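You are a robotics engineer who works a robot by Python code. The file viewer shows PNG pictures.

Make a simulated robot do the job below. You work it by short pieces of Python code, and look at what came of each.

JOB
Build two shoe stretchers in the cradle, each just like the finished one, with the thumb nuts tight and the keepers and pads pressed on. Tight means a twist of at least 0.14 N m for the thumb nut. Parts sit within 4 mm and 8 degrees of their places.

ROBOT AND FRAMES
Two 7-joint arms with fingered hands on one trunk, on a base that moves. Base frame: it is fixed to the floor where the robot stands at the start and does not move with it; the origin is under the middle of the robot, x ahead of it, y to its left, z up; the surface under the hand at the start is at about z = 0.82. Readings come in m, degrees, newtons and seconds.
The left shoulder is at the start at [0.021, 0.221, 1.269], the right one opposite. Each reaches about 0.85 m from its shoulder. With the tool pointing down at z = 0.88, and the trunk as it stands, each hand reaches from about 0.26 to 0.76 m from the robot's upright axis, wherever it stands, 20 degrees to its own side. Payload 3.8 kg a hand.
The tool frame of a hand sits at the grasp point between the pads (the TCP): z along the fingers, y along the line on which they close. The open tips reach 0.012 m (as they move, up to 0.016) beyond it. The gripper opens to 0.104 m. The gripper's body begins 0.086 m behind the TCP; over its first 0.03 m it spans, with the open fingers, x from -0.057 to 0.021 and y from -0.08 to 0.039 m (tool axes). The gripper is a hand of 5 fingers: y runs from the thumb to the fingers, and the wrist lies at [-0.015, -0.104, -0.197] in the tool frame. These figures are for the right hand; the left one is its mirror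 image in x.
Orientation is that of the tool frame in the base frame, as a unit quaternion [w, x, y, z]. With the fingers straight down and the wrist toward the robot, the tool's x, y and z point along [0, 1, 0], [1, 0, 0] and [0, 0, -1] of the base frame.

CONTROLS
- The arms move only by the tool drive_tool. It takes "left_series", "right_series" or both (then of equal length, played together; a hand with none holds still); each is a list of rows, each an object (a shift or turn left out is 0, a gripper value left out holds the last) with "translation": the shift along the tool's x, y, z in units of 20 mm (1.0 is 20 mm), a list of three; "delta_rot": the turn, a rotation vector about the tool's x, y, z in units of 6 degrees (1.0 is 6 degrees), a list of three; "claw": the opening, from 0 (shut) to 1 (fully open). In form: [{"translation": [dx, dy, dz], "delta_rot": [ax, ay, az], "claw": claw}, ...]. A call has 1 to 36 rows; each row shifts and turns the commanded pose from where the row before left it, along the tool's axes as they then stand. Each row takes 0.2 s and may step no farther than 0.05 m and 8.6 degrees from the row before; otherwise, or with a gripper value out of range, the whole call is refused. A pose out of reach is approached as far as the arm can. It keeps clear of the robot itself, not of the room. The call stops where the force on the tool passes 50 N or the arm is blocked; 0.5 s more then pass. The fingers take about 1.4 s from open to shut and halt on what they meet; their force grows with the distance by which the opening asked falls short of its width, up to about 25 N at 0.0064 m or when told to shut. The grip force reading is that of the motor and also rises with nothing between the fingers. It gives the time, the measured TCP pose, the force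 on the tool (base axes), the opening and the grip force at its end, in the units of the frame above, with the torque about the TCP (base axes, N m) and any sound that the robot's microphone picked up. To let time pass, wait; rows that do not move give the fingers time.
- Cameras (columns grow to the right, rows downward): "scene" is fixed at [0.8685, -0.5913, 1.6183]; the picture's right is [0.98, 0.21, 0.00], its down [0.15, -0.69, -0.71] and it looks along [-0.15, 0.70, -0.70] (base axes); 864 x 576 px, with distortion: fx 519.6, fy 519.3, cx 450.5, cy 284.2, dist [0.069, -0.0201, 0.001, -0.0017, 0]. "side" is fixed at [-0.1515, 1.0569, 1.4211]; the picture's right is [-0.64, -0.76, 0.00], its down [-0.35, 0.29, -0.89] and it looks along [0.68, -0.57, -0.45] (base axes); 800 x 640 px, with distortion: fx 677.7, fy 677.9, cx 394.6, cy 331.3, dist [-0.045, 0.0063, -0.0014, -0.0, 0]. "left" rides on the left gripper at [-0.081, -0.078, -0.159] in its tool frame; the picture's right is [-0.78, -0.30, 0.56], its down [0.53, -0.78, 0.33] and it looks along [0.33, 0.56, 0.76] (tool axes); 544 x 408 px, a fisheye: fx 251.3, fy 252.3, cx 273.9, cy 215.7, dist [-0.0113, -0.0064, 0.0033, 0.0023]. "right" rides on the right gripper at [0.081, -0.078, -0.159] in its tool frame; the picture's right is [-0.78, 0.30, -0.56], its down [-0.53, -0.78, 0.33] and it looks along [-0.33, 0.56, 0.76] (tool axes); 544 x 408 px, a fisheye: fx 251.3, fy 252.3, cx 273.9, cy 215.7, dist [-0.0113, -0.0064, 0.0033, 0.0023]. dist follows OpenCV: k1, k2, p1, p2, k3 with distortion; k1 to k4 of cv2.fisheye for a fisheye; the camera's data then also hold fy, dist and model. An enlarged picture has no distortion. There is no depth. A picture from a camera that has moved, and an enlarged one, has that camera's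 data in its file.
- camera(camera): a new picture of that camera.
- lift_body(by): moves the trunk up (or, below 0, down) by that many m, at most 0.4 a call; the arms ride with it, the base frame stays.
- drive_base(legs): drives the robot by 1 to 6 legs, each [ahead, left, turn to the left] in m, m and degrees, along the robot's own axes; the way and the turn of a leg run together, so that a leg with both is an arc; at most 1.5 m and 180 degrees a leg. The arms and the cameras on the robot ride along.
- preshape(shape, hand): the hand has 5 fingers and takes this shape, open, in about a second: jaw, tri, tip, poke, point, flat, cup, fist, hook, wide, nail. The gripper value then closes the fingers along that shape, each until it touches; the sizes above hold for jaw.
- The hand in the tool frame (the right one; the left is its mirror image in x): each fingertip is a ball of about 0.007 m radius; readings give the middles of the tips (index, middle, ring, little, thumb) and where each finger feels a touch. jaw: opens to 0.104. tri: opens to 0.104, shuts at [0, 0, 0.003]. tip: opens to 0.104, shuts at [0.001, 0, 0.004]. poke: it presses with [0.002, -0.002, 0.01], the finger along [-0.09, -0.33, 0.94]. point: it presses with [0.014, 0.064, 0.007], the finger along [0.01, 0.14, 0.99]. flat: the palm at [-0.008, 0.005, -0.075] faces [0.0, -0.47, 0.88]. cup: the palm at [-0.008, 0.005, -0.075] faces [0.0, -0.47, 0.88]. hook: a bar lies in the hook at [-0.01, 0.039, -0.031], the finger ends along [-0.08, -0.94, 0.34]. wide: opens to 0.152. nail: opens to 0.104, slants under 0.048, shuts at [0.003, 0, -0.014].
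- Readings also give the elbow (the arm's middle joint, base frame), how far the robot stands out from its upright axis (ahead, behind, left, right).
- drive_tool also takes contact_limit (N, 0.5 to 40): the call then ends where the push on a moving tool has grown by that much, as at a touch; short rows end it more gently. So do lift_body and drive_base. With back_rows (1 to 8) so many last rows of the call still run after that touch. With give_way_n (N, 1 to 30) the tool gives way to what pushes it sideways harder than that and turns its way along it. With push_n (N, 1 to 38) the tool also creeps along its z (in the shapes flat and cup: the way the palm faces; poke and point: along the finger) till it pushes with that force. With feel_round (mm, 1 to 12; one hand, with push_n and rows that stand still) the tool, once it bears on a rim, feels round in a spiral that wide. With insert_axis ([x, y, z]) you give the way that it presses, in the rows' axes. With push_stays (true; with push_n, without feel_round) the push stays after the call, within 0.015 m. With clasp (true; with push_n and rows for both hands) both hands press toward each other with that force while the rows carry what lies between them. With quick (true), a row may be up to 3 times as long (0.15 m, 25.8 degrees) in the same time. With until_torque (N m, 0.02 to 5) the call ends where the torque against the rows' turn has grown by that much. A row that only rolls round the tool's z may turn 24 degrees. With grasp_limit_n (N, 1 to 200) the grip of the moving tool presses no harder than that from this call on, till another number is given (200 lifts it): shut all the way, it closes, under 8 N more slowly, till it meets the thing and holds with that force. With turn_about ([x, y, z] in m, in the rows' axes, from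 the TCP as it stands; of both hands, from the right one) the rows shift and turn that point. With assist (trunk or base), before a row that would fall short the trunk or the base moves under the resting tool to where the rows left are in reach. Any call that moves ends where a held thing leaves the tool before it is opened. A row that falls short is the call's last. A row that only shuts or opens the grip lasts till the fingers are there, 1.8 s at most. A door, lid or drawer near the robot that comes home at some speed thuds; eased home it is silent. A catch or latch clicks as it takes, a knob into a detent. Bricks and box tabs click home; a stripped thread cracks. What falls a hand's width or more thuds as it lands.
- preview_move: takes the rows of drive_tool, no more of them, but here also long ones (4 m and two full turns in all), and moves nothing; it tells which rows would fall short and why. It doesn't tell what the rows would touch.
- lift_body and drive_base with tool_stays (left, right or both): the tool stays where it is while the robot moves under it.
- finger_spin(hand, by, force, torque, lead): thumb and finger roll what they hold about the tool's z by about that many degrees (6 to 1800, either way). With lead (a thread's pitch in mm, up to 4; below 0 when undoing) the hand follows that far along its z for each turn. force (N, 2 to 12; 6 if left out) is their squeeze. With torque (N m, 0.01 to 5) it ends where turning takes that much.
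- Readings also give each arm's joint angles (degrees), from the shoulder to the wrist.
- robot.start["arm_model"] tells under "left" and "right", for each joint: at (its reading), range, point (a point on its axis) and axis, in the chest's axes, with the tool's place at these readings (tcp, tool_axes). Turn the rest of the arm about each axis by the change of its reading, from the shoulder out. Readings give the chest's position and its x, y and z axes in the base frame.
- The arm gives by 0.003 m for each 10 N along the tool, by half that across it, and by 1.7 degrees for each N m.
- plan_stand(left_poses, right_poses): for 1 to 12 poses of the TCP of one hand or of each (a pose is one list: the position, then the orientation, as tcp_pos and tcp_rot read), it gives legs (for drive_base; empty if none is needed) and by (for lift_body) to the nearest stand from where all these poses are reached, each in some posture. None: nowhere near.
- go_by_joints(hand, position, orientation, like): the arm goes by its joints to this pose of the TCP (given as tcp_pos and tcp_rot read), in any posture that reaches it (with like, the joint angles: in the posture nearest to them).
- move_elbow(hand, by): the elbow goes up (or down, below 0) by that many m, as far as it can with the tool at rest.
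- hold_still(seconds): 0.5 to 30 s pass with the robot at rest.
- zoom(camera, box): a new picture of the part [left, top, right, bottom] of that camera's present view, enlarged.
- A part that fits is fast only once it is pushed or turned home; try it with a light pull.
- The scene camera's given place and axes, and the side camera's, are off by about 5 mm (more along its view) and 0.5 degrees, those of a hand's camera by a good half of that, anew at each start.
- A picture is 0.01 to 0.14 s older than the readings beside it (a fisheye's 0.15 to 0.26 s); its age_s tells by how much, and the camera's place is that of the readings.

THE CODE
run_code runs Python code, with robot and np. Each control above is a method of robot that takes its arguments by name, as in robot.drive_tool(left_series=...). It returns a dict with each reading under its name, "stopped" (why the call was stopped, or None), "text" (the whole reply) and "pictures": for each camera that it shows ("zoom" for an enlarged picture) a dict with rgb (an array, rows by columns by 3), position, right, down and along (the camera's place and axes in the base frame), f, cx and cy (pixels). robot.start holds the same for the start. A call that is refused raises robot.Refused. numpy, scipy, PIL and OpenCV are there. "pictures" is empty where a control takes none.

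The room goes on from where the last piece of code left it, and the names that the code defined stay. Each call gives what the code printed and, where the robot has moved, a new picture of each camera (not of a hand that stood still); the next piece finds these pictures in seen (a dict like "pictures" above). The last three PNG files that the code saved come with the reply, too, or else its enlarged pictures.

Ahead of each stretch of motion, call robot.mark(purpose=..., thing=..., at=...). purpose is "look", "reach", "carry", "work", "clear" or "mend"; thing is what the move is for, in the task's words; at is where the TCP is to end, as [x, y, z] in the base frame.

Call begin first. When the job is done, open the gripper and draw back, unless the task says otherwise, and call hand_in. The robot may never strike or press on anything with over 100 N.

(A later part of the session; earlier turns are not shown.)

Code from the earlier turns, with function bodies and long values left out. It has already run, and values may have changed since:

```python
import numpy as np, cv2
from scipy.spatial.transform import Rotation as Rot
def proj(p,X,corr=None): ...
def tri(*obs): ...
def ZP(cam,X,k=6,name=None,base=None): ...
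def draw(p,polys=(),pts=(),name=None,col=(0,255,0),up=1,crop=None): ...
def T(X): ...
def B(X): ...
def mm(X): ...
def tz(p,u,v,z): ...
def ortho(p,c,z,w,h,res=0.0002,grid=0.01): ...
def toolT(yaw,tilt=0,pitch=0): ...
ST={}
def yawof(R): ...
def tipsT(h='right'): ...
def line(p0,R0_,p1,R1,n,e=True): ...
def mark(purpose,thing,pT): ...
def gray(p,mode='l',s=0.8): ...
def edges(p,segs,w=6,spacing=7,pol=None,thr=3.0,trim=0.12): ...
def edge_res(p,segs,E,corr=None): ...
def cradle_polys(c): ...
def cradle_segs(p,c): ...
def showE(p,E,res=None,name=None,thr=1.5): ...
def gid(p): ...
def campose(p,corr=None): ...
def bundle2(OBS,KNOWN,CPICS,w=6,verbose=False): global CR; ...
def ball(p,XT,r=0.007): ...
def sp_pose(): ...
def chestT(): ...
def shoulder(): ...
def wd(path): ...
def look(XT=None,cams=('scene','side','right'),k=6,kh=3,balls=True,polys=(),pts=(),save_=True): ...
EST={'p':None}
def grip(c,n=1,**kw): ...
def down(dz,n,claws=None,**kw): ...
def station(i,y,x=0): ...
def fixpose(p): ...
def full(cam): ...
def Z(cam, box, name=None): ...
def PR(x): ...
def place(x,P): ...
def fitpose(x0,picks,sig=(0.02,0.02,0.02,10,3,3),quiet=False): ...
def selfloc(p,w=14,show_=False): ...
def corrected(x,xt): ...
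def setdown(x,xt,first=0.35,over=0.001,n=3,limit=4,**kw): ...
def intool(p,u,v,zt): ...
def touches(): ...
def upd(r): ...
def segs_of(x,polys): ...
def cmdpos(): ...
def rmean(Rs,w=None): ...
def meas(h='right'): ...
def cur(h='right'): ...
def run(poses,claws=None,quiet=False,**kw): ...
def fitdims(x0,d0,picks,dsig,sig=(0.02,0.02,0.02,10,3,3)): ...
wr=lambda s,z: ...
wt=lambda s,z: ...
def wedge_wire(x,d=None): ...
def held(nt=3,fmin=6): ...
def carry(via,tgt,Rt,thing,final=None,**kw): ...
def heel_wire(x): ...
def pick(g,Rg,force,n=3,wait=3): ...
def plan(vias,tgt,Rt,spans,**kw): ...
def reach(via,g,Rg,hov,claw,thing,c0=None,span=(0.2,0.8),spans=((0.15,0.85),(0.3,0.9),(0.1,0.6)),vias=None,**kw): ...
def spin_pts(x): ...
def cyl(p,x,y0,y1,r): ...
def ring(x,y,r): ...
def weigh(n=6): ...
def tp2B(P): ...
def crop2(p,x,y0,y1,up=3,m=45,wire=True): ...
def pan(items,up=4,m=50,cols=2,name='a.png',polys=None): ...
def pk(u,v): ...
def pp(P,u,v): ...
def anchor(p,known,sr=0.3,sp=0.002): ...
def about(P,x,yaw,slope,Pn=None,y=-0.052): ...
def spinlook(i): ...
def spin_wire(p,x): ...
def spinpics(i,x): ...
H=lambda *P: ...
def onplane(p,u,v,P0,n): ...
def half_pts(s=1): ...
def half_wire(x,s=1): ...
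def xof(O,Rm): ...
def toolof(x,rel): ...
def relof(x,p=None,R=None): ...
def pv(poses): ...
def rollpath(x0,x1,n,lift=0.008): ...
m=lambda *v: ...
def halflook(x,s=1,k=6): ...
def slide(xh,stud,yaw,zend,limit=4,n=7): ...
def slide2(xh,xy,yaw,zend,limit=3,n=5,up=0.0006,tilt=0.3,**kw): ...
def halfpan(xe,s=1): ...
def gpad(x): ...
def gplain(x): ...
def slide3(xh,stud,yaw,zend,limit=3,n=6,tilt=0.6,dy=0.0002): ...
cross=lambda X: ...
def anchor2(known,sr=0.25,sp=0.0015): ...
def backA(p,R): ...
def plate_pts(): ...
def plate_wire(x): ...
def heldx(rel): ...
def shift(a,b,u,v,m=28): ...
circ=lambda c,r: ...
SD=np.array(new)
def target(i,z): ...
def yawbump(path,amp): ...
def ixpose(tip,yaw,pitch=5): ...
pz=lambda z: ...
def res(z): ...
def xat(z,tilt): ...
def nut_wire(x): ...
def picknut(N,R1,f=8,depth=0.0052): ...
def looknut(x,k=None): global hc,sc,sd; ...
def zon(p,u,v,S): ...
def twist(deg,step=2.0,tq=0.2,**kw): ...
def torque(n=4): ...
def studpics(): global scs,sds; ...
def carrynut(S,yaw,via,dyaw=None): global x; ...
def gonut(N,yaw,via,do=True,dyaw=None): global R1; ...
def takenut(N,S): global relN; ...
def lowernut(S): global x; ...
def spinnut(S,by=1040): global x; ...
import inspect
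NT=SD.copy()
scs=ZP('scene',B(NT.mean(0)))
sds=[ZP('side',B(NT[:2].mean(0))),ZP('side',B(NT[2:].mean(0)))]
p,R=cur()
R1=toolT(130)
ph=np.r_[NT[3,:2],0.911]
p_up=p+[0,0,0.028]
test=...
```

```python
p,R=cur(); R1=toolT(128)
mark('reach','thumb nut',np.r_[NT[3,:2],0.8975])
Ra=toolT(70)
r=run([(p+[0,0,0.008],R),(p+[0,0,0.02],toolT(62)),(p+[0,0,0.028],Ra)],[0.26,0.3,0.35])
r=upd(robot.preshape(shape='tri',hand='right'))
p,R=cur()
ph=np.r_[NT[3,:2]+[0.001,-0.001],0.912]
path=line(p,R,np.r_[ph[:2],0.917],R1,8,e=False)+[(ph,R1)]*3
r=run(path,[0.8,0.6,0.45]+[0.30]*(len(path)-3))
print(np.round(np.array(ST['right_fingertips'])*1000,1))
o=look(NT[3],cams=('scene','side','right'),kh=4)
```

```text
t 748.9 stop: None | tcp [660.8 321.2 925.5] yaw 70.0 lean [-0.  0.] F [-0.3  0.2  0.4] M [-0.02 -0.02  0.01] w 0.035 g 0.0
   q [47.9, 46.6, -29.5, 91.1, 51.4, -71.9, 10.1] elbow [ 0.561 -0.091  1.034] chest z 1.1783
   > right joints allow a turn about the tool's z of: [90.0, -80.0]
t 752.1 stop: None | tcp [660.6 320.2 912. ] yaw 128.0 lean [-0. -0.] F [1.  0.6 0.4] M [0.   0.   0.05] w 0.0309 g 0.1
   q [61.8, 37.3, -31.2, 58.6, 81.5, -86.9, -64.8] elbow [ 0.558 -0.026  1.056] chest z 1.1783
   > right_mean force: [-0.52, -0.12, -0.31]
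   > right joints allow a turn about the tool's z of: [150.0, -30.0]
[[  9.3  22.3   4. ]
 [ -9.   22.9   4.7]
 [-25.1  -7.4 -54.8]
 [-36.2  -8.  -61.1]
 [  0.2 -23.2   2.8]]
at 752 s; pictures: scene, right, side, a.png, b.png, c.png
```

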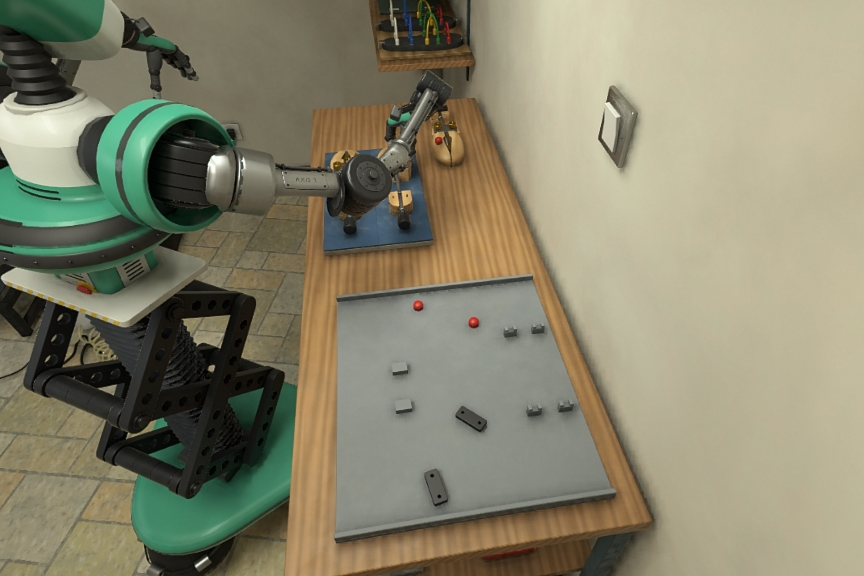

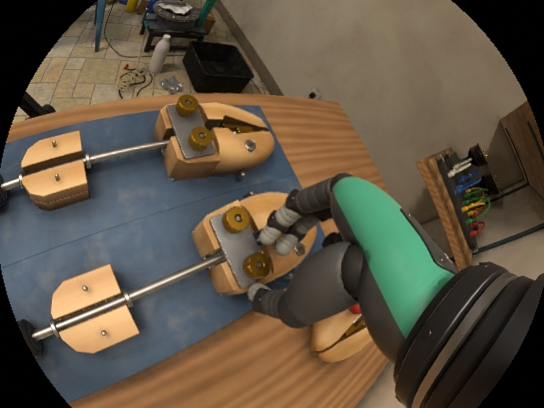

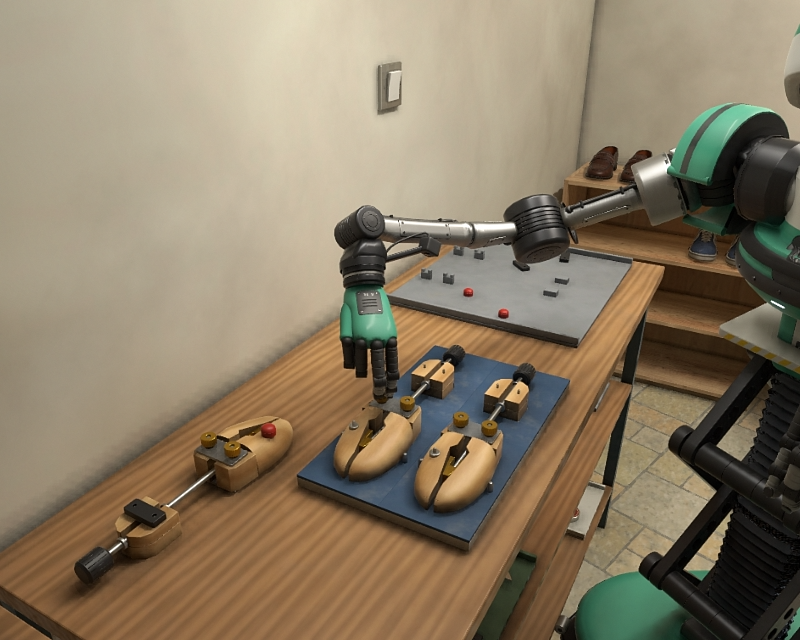

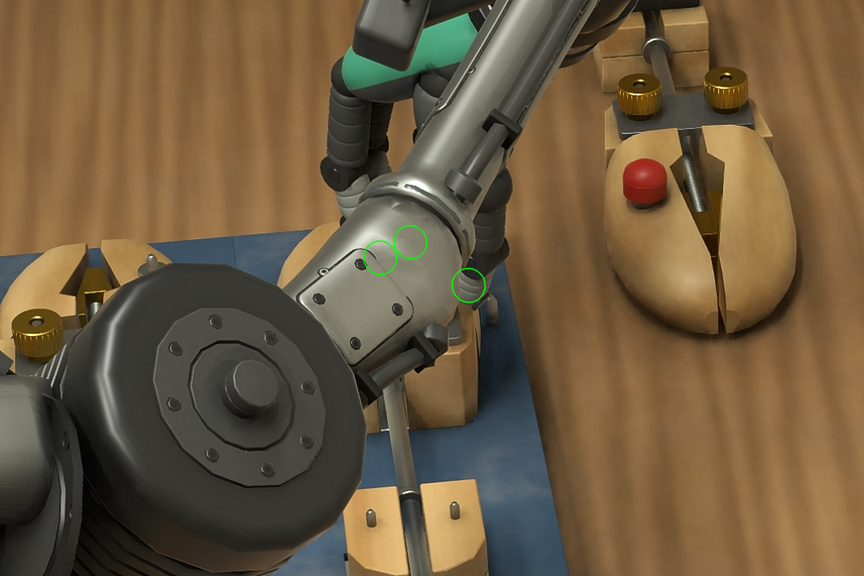

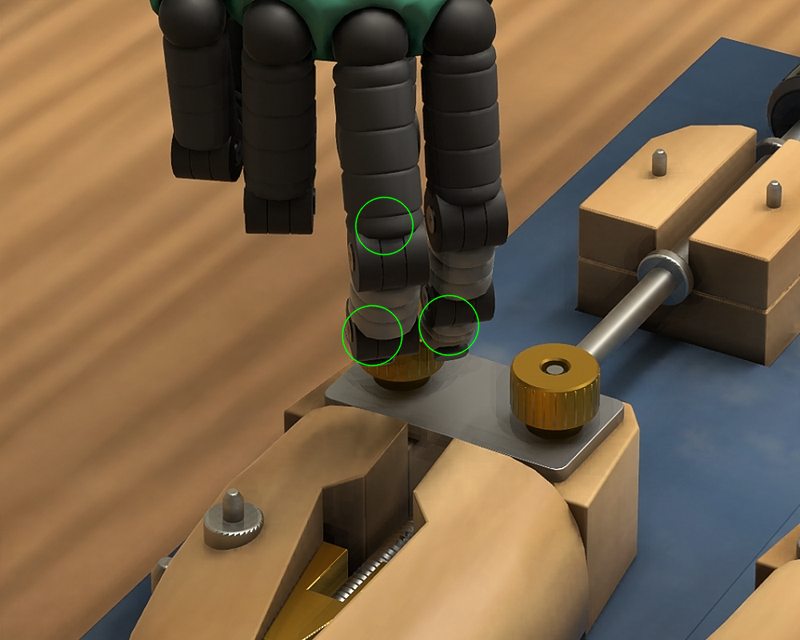

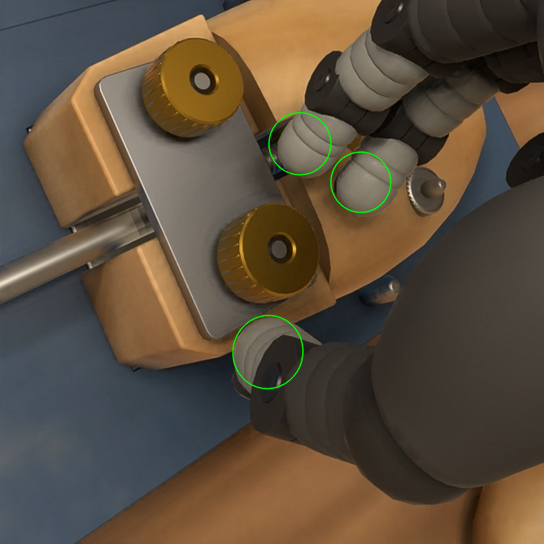

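```python
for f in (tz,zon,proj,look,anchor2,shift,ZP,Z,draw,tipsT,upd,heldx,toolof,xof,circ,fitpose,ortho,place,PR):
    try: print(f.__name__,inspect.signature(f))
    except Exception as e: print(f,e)
print(type(o), o.keys() if isinstance(o,dict) else len(o))
print(EST)
```

```text
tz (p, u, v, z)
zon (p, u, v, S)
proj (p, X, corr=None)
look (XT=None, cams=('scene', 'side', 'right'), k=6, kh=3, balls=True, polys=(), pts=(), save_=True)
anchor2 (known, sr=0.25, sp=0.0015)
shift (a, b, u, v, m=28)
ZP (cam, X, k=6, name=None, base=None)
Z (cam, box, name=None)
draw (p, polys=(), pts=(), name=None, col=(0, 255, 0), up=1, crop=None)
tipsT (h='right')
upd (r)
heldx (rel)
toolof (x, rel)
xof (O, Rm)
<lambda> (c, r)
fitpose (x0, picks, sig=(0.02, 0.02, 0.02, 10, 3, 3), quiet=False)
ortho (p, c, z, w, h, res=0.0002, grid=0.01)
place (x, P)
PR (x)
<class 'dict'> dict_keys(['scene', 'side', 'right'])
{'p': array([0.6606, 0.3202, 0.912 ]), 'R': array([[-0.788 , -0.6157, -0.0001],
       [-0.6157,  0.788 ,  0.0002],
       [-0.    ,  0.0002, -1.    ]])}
at 752 s; pictures: none, as the robot has not moved
```

```python
hc=o['right']
p,R=cur()
for z in (0.897,0.8982):
    X=tz(hc,280,248,z); X=T(X) if abs(X[0]-0.5)<0.05 else X
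    print(mm(X), mm(R.T@(X-p)))
    X=tz(hc,203,78,z); X=T(X) if abs(X[0]-0.46)<0.05 else X
    print(mm(X))
```

```text
[659.  322.6 897. ] [-0.2  2.9 15. ]
[616.3 323.1 897. ]
[658.9 321.8 898.2] [ 0.3  2.3 13.8]
[616.4 322.4 898.2]
at 752 s; pictures: none, as the robot has not moved
```

```python
def tips(): print(np.round(np.array(ST['right_fingertips'])*1000,1)[[0,1,4]].tolist())
p,R=cur(); R1=toolT(128); p1=np.r_[NT[3,:2],0.898]-R1@np.array([0,0.0011,0])
r=run(line(p,R,p1,R1,4)+[(p1,R1)],[0.26]*5,contact_limit=4)
if not r['stopped']:
    r=grip(0,2,grasp_limit_n=6); tips()
o=look(NT[3],cams=('side','right'),kh=5)
```

```text
t 753.4 stop: None | tcp [659.4 320.7 897.9] yaw 128.0 lean [-0. -0.] F [0.4 0.1 2.3] M [0.05 0.01 0.01] w 0.0267 g 0.1
   q [60.7, 36.8, -31.2, 57.9, 81.2, -85.5, -65.8] elbow [ 0.556 -0.024  1.055] chest z 1.1783
   > right_touch: [-, [-0.0131, 0.0178, 0.0126], -, -, -]
   > right joints allow a turn about the tool's z of: [190.0, -20.0]
t 755.5 stop: None | tcp [659.6 320.7 897.9] yaw 128.0 lean [-0. -0.] F [-1.   2.1  0.1] M [ 0.05 -0.04 -0.03] w 0.0152 g 6.0
   q [60.6, 36.9, -31.2, 58.1, 81.2, -85.5, -65.7] elbow [ 0.556 -0.024  1.055] chest z 1.1782
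   > right_mean force: [-0.8, 0.32, 0.4]
   > right_touch: [[0.0073, 0.0088, 0.0047], [-0.0055, 0.0098, 0.0046], -, -, [-0.0006, -0.0091, 0.0021]]
   > right joints allow a turn about the tool's z of: [200.0, -30.0]
[[8.6, 12.5, 4.7], [-8.2, 14.3, 4.3], [0.2, -14.7, 2.3]]
at 755 s; pictures: scene, right, side, a.png, b.png
```

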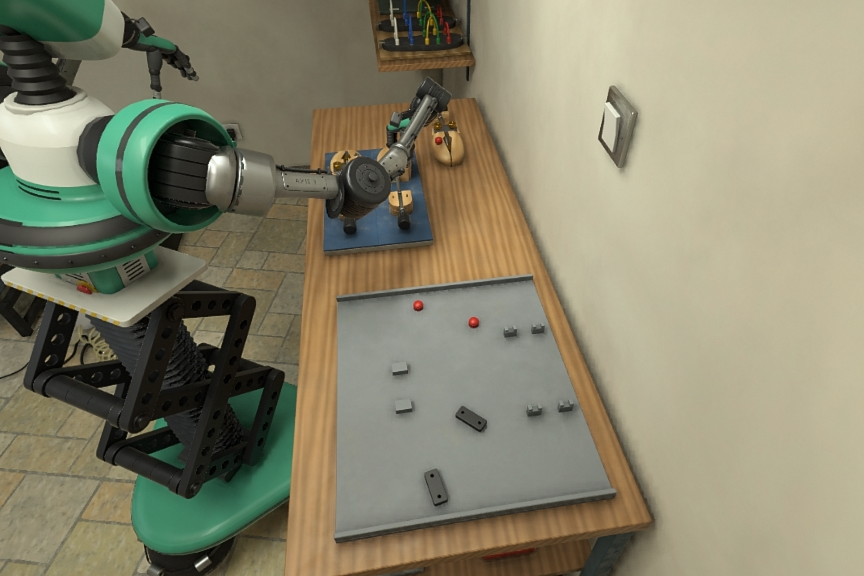

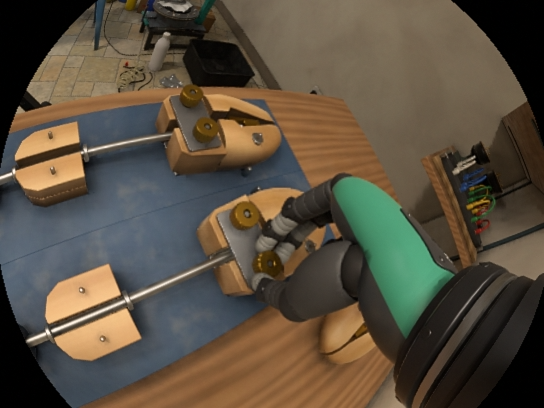

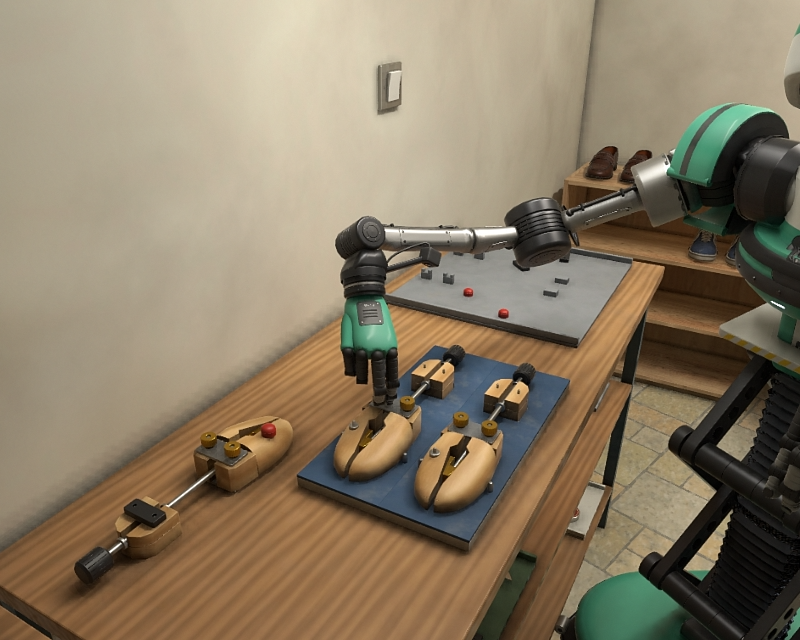

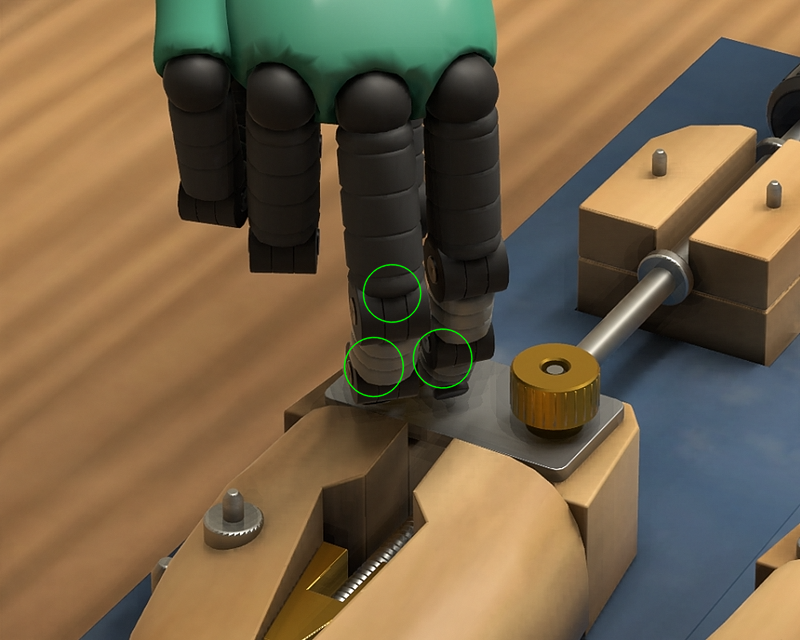

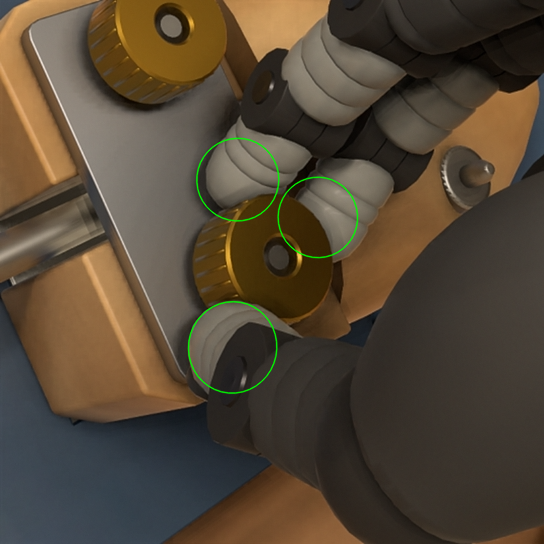

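```python
def centre():
    t=ST['right_touch']; P=np.array([t[i][:2] for i in (0,1,4)])
    A=2*(P[1:]-P[0]); b=(P[1:]**2).sum(1)-(P[0]**2).sum(); c=np.linalg.solve(A,b); return c,np.linalg.norm(P[0]-c)
def twist(deg,step=4.0,tq=0.2,c=(0.0003,0.0012),**kw):
    p,R=cur(); n=int(round(deg/step)); path=[]
    c=p+R@np.array([c[0],c[1],0])
    for k in range(1,n+1):
        Q=Rot.from_euler('z',-k*step,degrees=True).as_matrix(); path.append((c+Q@(p-c),Q@R))
    r=run(path,until_torque=tq,**kw); tips(); return r
print(centre())
mark('work','thumb nut',cur()[0])
r=grip(0,1,grasp_limit_n=16); tips()
r=twist(64,4,0.19)
m=torque(3)
o=look(NT[3],cams=('side','right'),kh=5)
```

```text
(array([0.0003, 0.0012]), np.float64(0.010346690576057166))
t 756.7 stop: None | tcp [659.6 320.8 897.8] yaw 128.0 lean [-0. -0.] F [-1.  -0.4 -0.2] M [0.02 0.   0.02] w 0.0124 g 16.1
   q [60.7, 36.8, -31.2, 58.1, 81.2, -85.7, -65.6] elbow [ 0.555 -0.026  1.052] chest z 1.1783
   > right_mean force: [-0.55, 0.67, -0.2]
   > right_touch: [[0.0057, 0.009, 0.0037], [-0.0059, 0.0093, 0.004], -, -, [0.0, -0.0091, 0.0019]]
   > right joints allow a turn about the tool's z of: [200.0, -30.0]
[[8.6, 13.0, 4.7], [-9.2, 13.0, 3.4], [-0.4, -14.2, 2.3]]
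t 760.4 stop: None | tcp [658.6 320.9 898. ] yaw 64.0 lean [-0.1  0. ] F [-0.7  2.  -4. ] M [ 0.03 -0.01  0.05] w 0.0123 g 15.9
   q [44.9, 46.0, -31.2, 91.9, 45.4, -69.4, 18.3] elbow [ 0.556 -0.096  1.028] chest z 1.1813
   > right_touch: [[0.0059, 0.0081, 0.0044], [-0.007, 0.0081, 0.0043], -, -, [-0.0004, -0.009, 0.0018]]
   > right joints allow a turn about the tool's z of: [90.0, -90.0]
[[8.6, 13.0, 4.7], [-9.2, 13.0, 3.4], [-1.5, -13.7, 1.9]]
Mz [0.06 0.03 0.07] mean 0.053 F [-1.5  1.5 -4.3]
at 762 s; pictures: scene, right, side, a.png, b.png
```

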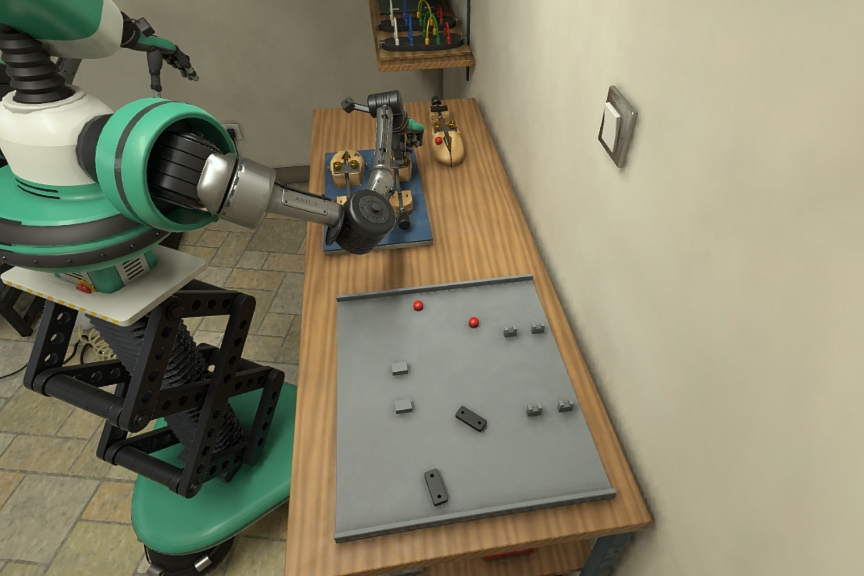

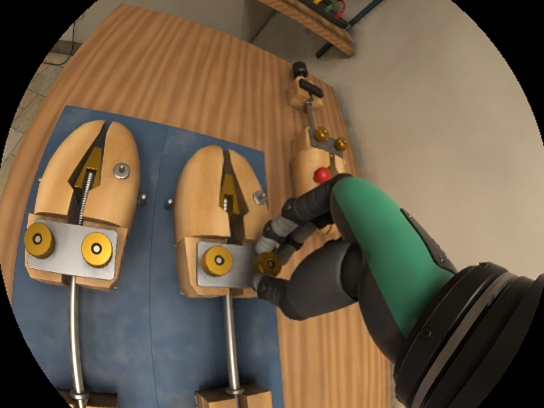

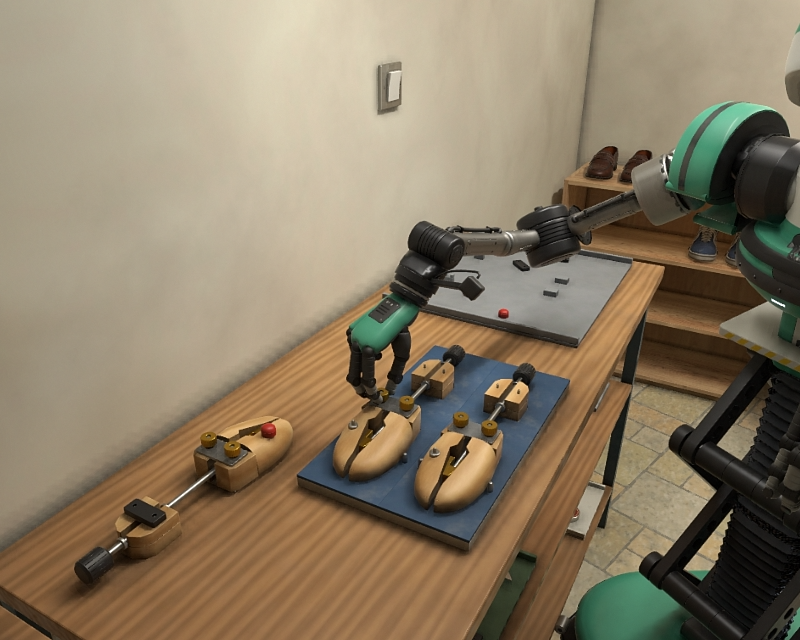

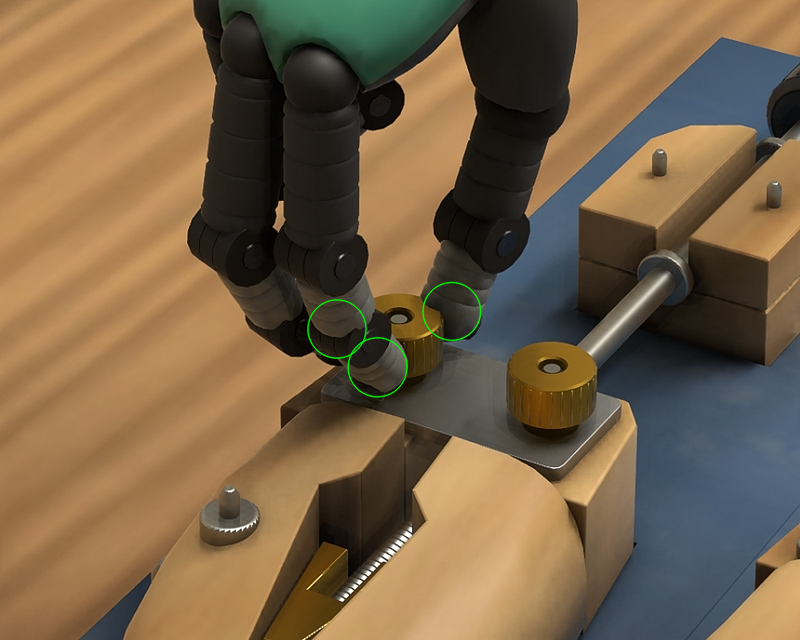

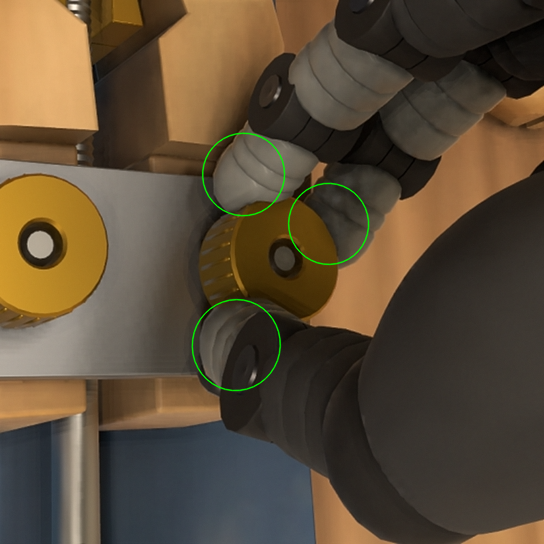

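```python
def twist(deg,step=4.0,tq=0.2,c=(0.0003,0.0012),d=(0,0,0),nd=3,**kw):
    p,R=cur(); n=int(round(deg/step)); path=[]
    c=p+R@np.array([c[0],c[1],0]); d=np.array(d)
    for k in range(1,n+1):
        Q=Rot.from_euler('z',-k*step,degrees=True).as_matrix(); path.append((c+Q@(p-c)+d*min(1,k/nd)-[0,0,0.0015*k*step/360],Q@R))
    r=run(path,until_torque=tq,**kw); tips(); return r
r=twist(32,4,0.15,d=(-0.0003,0.0003,-0.0016))
m=torque(3)
o=look(NT[3],cams=('side','right'),kh=5)
```

```text
t 763.8 stop: None | tcp [657.3 321.6 896.1] yaw 32.0 lean [-0.1  0. ] F [ 2.4  1.3 -0.9] M [-0.01 -0.06  0.05] w 0.012 g 15.2
   q [46.3, 38.8, -33.5, 93.6, 22.4, -85.6, 52.4] elbow [ 0.538 -0.063  1.012] chest z 1.1813
   > right_touch: [[0.0063, 0.0088, 0.004], [-0.0061, 0.0092, 0.0031], -, -, [0.0004, -0.0097, 0.0021]]
   > right joints allow a turn about the tool's z of: [60.0, -120.0]
[[10.3, 12.7, 4.0], [-9.2, 12.9, 4.0], [0.1, -14.0, 2.2]]
Mz [0.06 0.04 0.09] mean 0.063 F [ 2.6  1.4 -0.8]
at 765 s; pictures: scene, right, side, a.png, b.png
```

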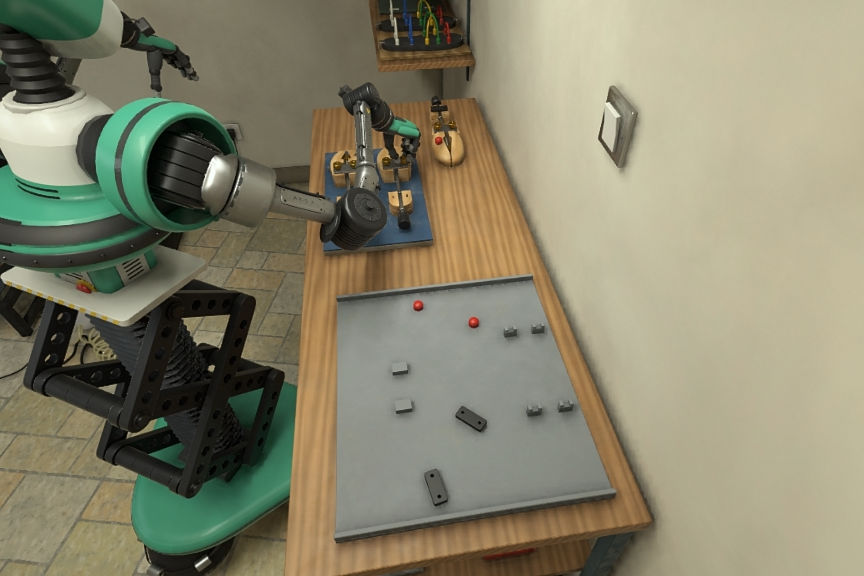

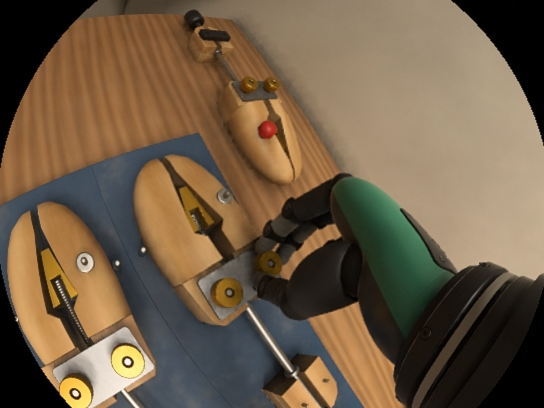

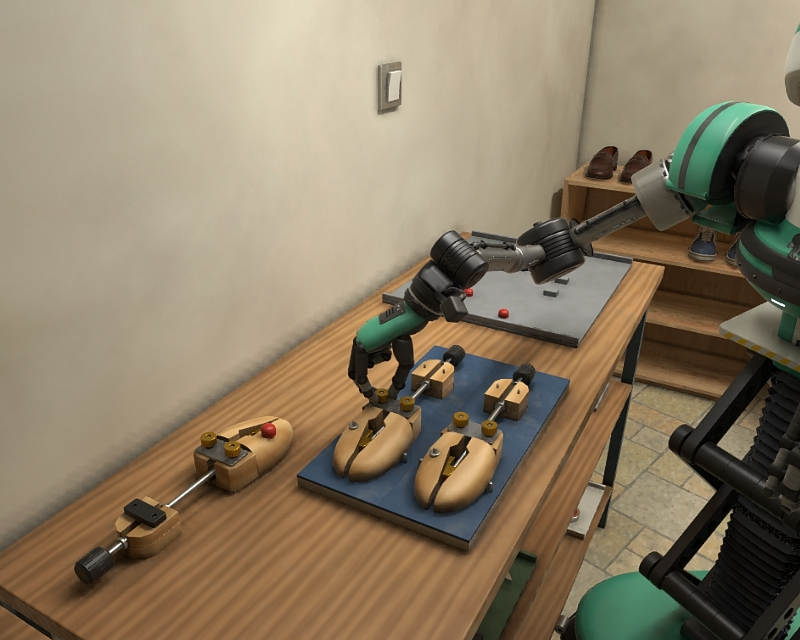

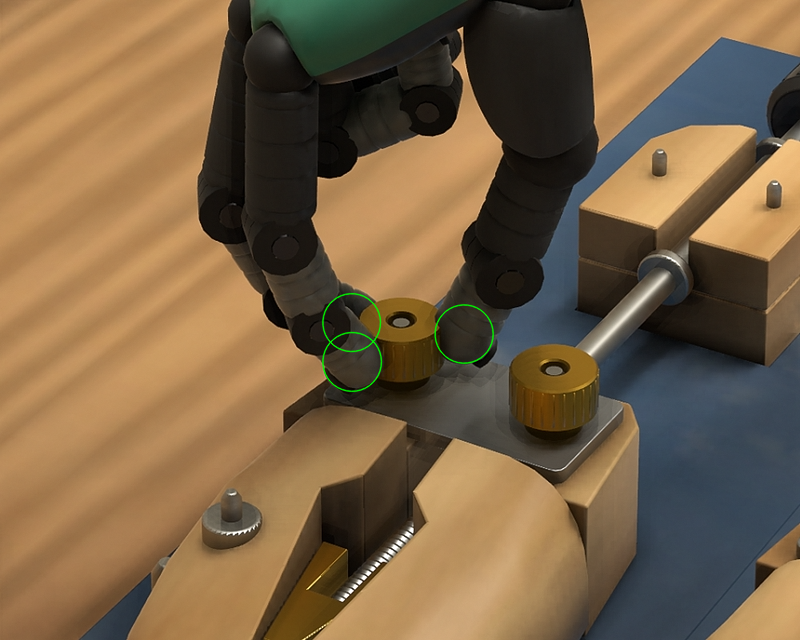

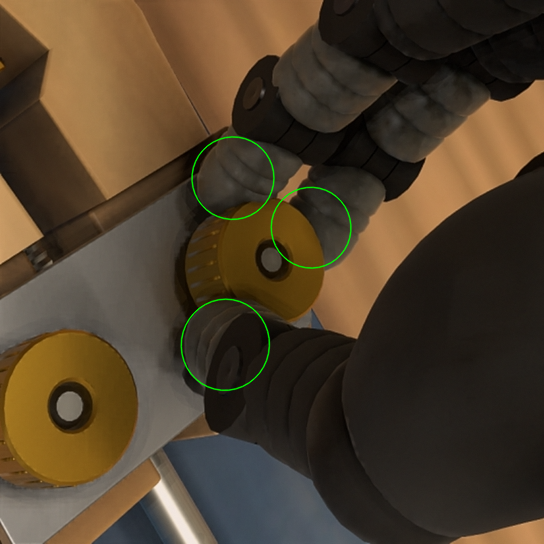

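```python
def regrip(N,yaw0=128,z=0.8978,f=16,cl=0.245):
    p,R=cur(); y0=yawof(R)
    r=grip(cl,1)
    n=int(np.ceil((yaw0-y0)/8.2)); path=[]
    for k in range(1,n+1):
        Rk=toolT(y0+(yaw0-y0)*k/n); zk=p[2]+(z+0.002-p[2])*min(1,k/3)
        path.append((np.r_[N[:2],zk]-Rk@np.array([0.0002,0.0008,0]),Rk))
    R1=toolT(yaw0); p1=np.r_[N[:2],z]-R1@np.array([0.0003,0.0011,0])
    r=run(path+[(p1+[0,0,0.0006],R1)],[cl]*(n+1))
    if r['stopped']: return r
    r=run([(p1,R1)]*2,[0,0],grasp_limit_n=f); r=grip(0,1,quiet=True) if ST['right_grasp_force']<f-3 else r
    tips(); return r
r=regrip(NT[3])
print(centre())
```

```text
t 767.4 stop: None | tcp [656.9 321.5 896. ] yaw 31.9 lean [-0.1  0. ] F [-0.2  0.2  0.6] M [ 0.04 -0.03 -0.02] w 0.0265 g 0.0
   q [46.2, 38.8, -33.6, 93.5, 22.4, -85.5, 52.4] elbow [ 0.54  -0.064  1.008] chest z 1.1813
   > right_mean force: [0.32, 0.4, -0.08]
   > right joints allow a turn about the tool's z of: [60.0, -120.0]
t 770.4 stop: None | tcp [659.7 321.2 898.3] yaw 128.0 lean [-0.  0.] F [ 1.7 -0.3 -0.3] M [-0.01  0.   -0.02] w 0.0265 g 0.1
   q [61.3, 37.2, -32.8, 57.3, 82.5, -85.1, -66.2] elbow [ 0.555 -0.024  1.059] chest z 1.1806
   > right joints allow a turn about the tool's z of: [190.0, -20.0]
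t 771.9 stop: None | tcp [659.7 321.  897.6] yaw 128.0 lean [-0.  0.] F [-0.5  1.2  0.6] M [ 0.03 -0.    0.03] w 0.0125 g 15.5
   q [61.1, 37.3, -32.8, 57.5, 82.5, -85.0, -66.1] elbow [ 0.557 -0.024  1.057] chest z 1.1806
   > right_touch: [[0.005, 0.01, 0.0034], [-0.0054, 0.0091, 0.0042], -, -, [0.0, -0.009, 0.0036]]
   > right joints allow a turn about the tool's z of: [190.0, -20.0]
[[8.6, 12.9, 3.9], [-8.6, 13.0, 3.3], [-0.2, -13.6, 2.3]]
(array([0.0005, 0.001 ]), np.float64(0.010030648746186756))
at 772 s; pictures: scene, right, side
```

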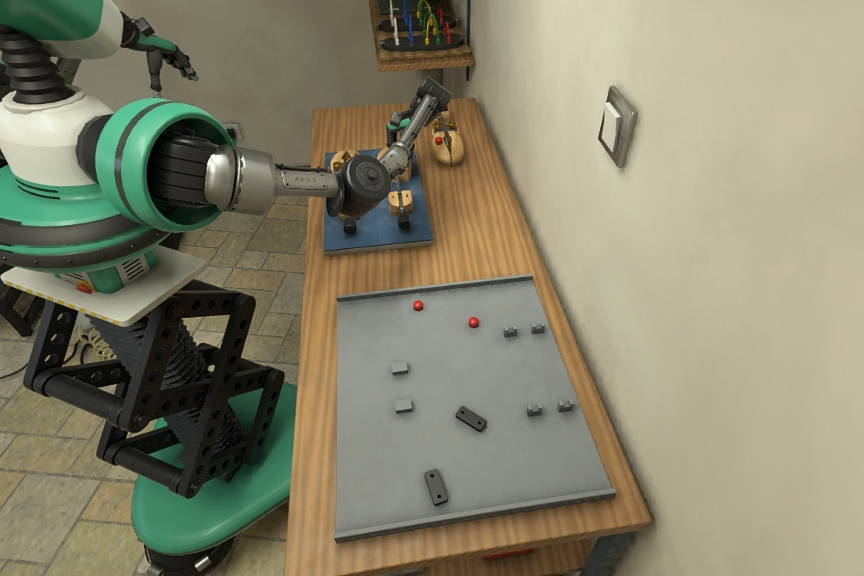

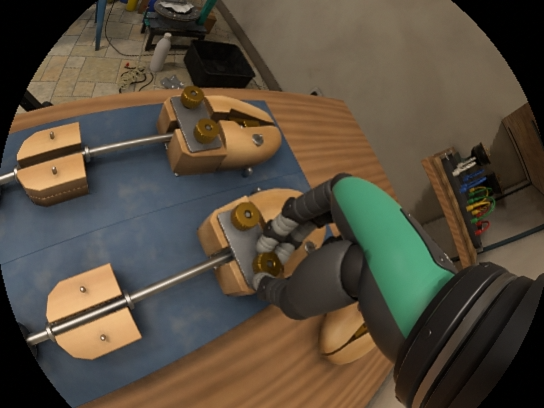

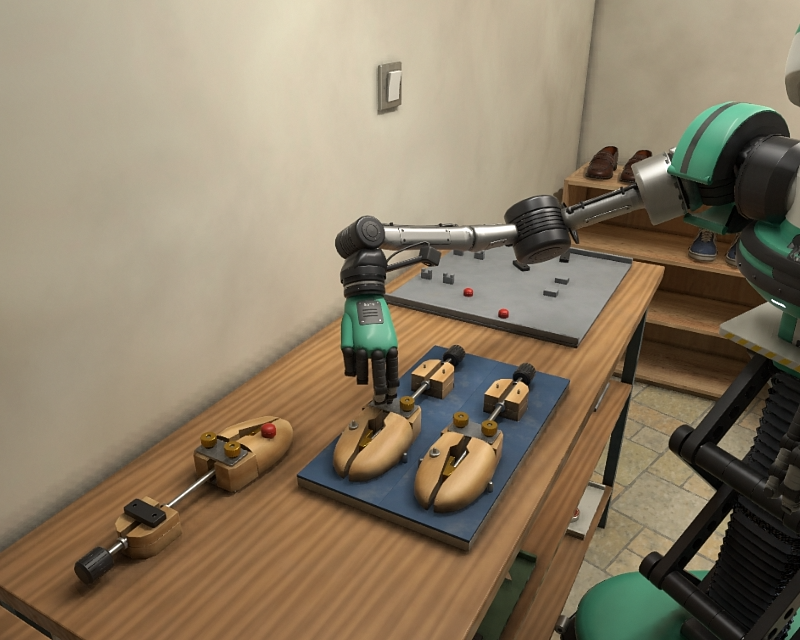

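```python
r=twist(96,4,0.19,d=(0,0,-0.0016),nd=16)
m=torque(3)
o=look(NT[3],cams=('side','right'),kh=5)
```

```text
t 777.8 stop: None | tcp [657.6 321.2 895.9] yaw 32.1 lean [-0.  0.] F [0.1 6.3 1.3] M [ 0.04 -0.03  0.13] w 0.0122 g 16.5
   q [47.4, 40.3, -35.6, 93.6, 24.2, -84.7, 53.1] elbow [ 0.543 -0.066  1.016] chest z 1.1799
   > right_touch: [[0.0059, 0.0091, 0.0045], [-0.0074, 0.0098, 0.0036], -, -, [0.0002, -0.0079, 0.0016]]
   > right joints allow a turn about the tool's z of: [60.0, -120.0]
[[9.1, 11.5, 4.3], [-10.5, 13.9, 3.8], [-0.5, -12.9, 1.5]]
Mz [0.18 0.16 0.16] mean 0.167 F [-0.7  5.1  0.7]
at 779 s; pictures: scene, right, side, a.png, b.png
```

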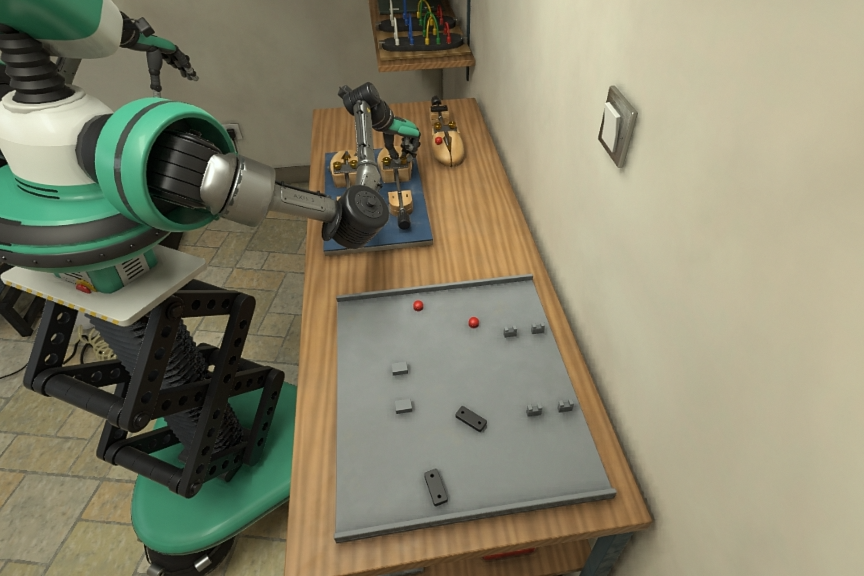

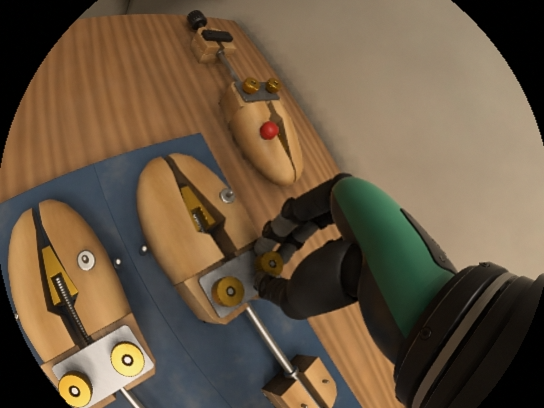

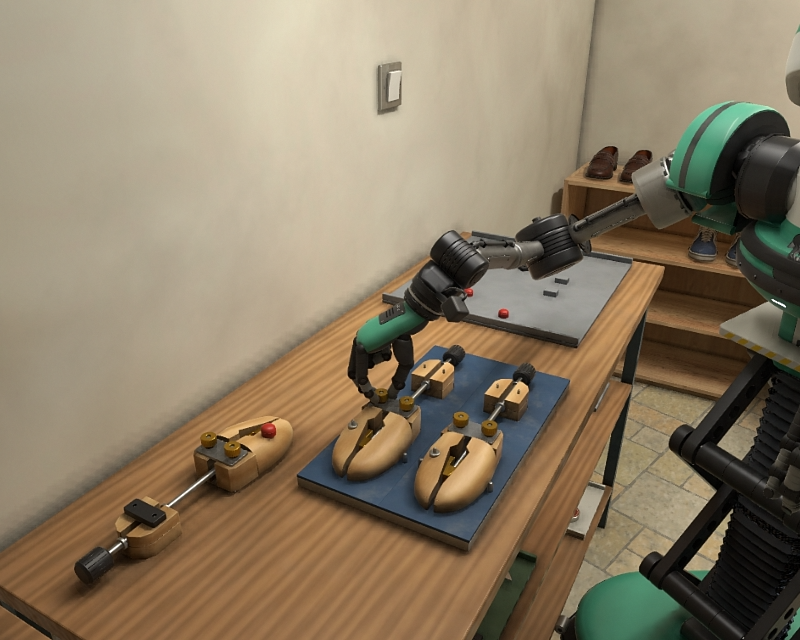

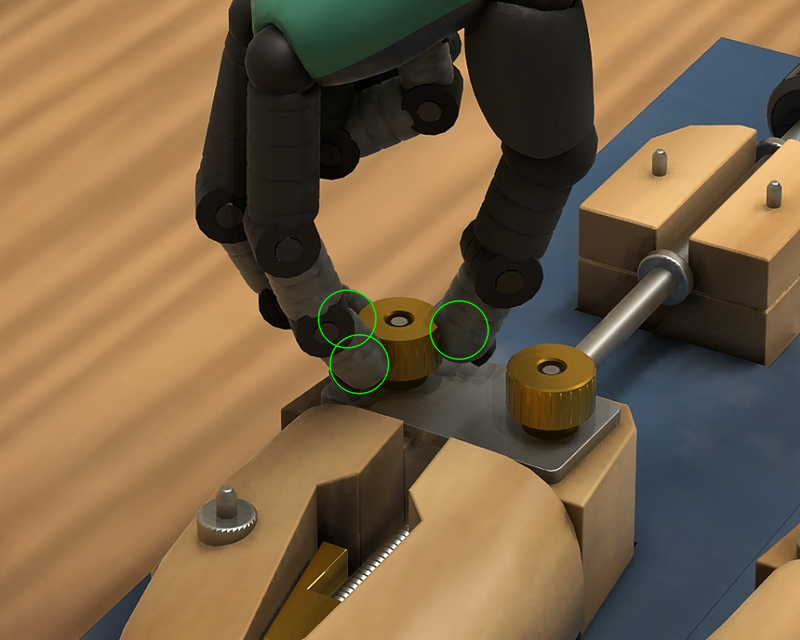

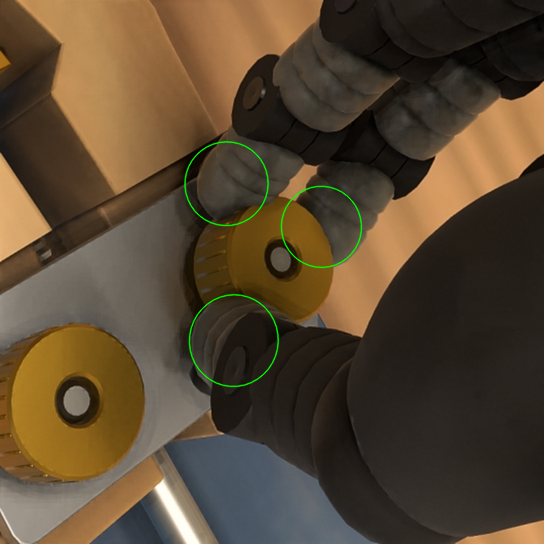

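```python
r=regrip(NT[3],yaw0=88,z=0.8972,f=19)
print(centre())
r=twist(56,4,0.21,d=(0,0.0004,-0.0012),nd=12)
m=torque(3)
o=look(NT[3],cams=('side','right'),kh=5)
```

```text
t 781.2 stop: None | tcp [657.4 321.  896.1] yaw 32.1 lean [-0.  0.] F [-0.2 -0.3  0. ] M [ 0.01  0.03 -0.01] w 0.0274 g 0.0
   q [47.4, 40.2, -35.6, 93.6, 24.1, -84.8, 53.2] elbow [ 0.545 -0.066  1.013] chest z 1.1813
   > right_mean force: [-0.32, 1.4, 0.27]
   > right joints allow a turn about the tool's z of: [60.0, -120.0]
t 783.2 stop: None | tcp [659.2 320.5 898.1] yaw 88.0 lean [0. 0.] F [ 0.9  0.1 -0.2] M [-0.   -0.03  0.02] w 0.0274 g 0.0
   q [48.6, 46.6, -31.7, 83.1, 65.4, -67.3, -14.4] elbow [ 0.559 -0.09   1.035] chest z 1.1813
   > right joints allow a turn about the tool's z of: [150.0, -60.0]
t 784.5 stop: None | tcp [659.3 320.4 897.2] yaw 88.0 lean [0. 0.] F [-0.4  0.7 -0.7] M [ 0.02 -0.02 -0.01] w 0.0158 g 13.3
   q [48.6, 46.6, -31.7, 83.0, 65.3, -67.3, -14.3] elbow [ 0.562 -0.087  1.038] chest z 1.1813
   > right_touch: [[0.0056, 0.0098, 0.0039], [-0.0046, 0.0091, 0.003], -, -, [-0.0002, -0.0094, 0.0022]]
   > right joints allow a turn about the tool's z of: [150.0, -60.0]
[[8.9, 15.5, 4.7], [-10.0, 12.1, 3.9], [-0.1, -14.1, 2.3]]
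(array([0.0009, 0.0013]), np.float64(0.010616264134973815))
t 789.4 stop: None | tcp [658.2 320.5 895.9] yaw 32.0 lean [0.  0.1] F [ 1.  -0.9  2.3] M [0.02 0.   0.2 ] w 0.0122 g 19.6
   q [47.4, 40.6, -35.5, 93.7, 24.5, -84.6, 53.2] elbow [ 0.543 -0.068  1.016] chest z 1.181
   > right_touch: [[0.0075, 0.0115, 0.0041], [-0.0058, 0.0095, 0.0029], -, -, [0.0003, -0.008, 0.0018]]
   > right joints allow a turn about the tool's z of: [60.0, -120.0]
[[9.1, 13.3, 4.2], [-10.1, 11.6, 2.4], [-1.9, -13.3, 1.9]]
Mz [0.1  0.12 0.12] mean 0.113 F [ 2.6 -3.4  1.4]
at 791 s; pictures: scene, right, side, a.png, b.png
```

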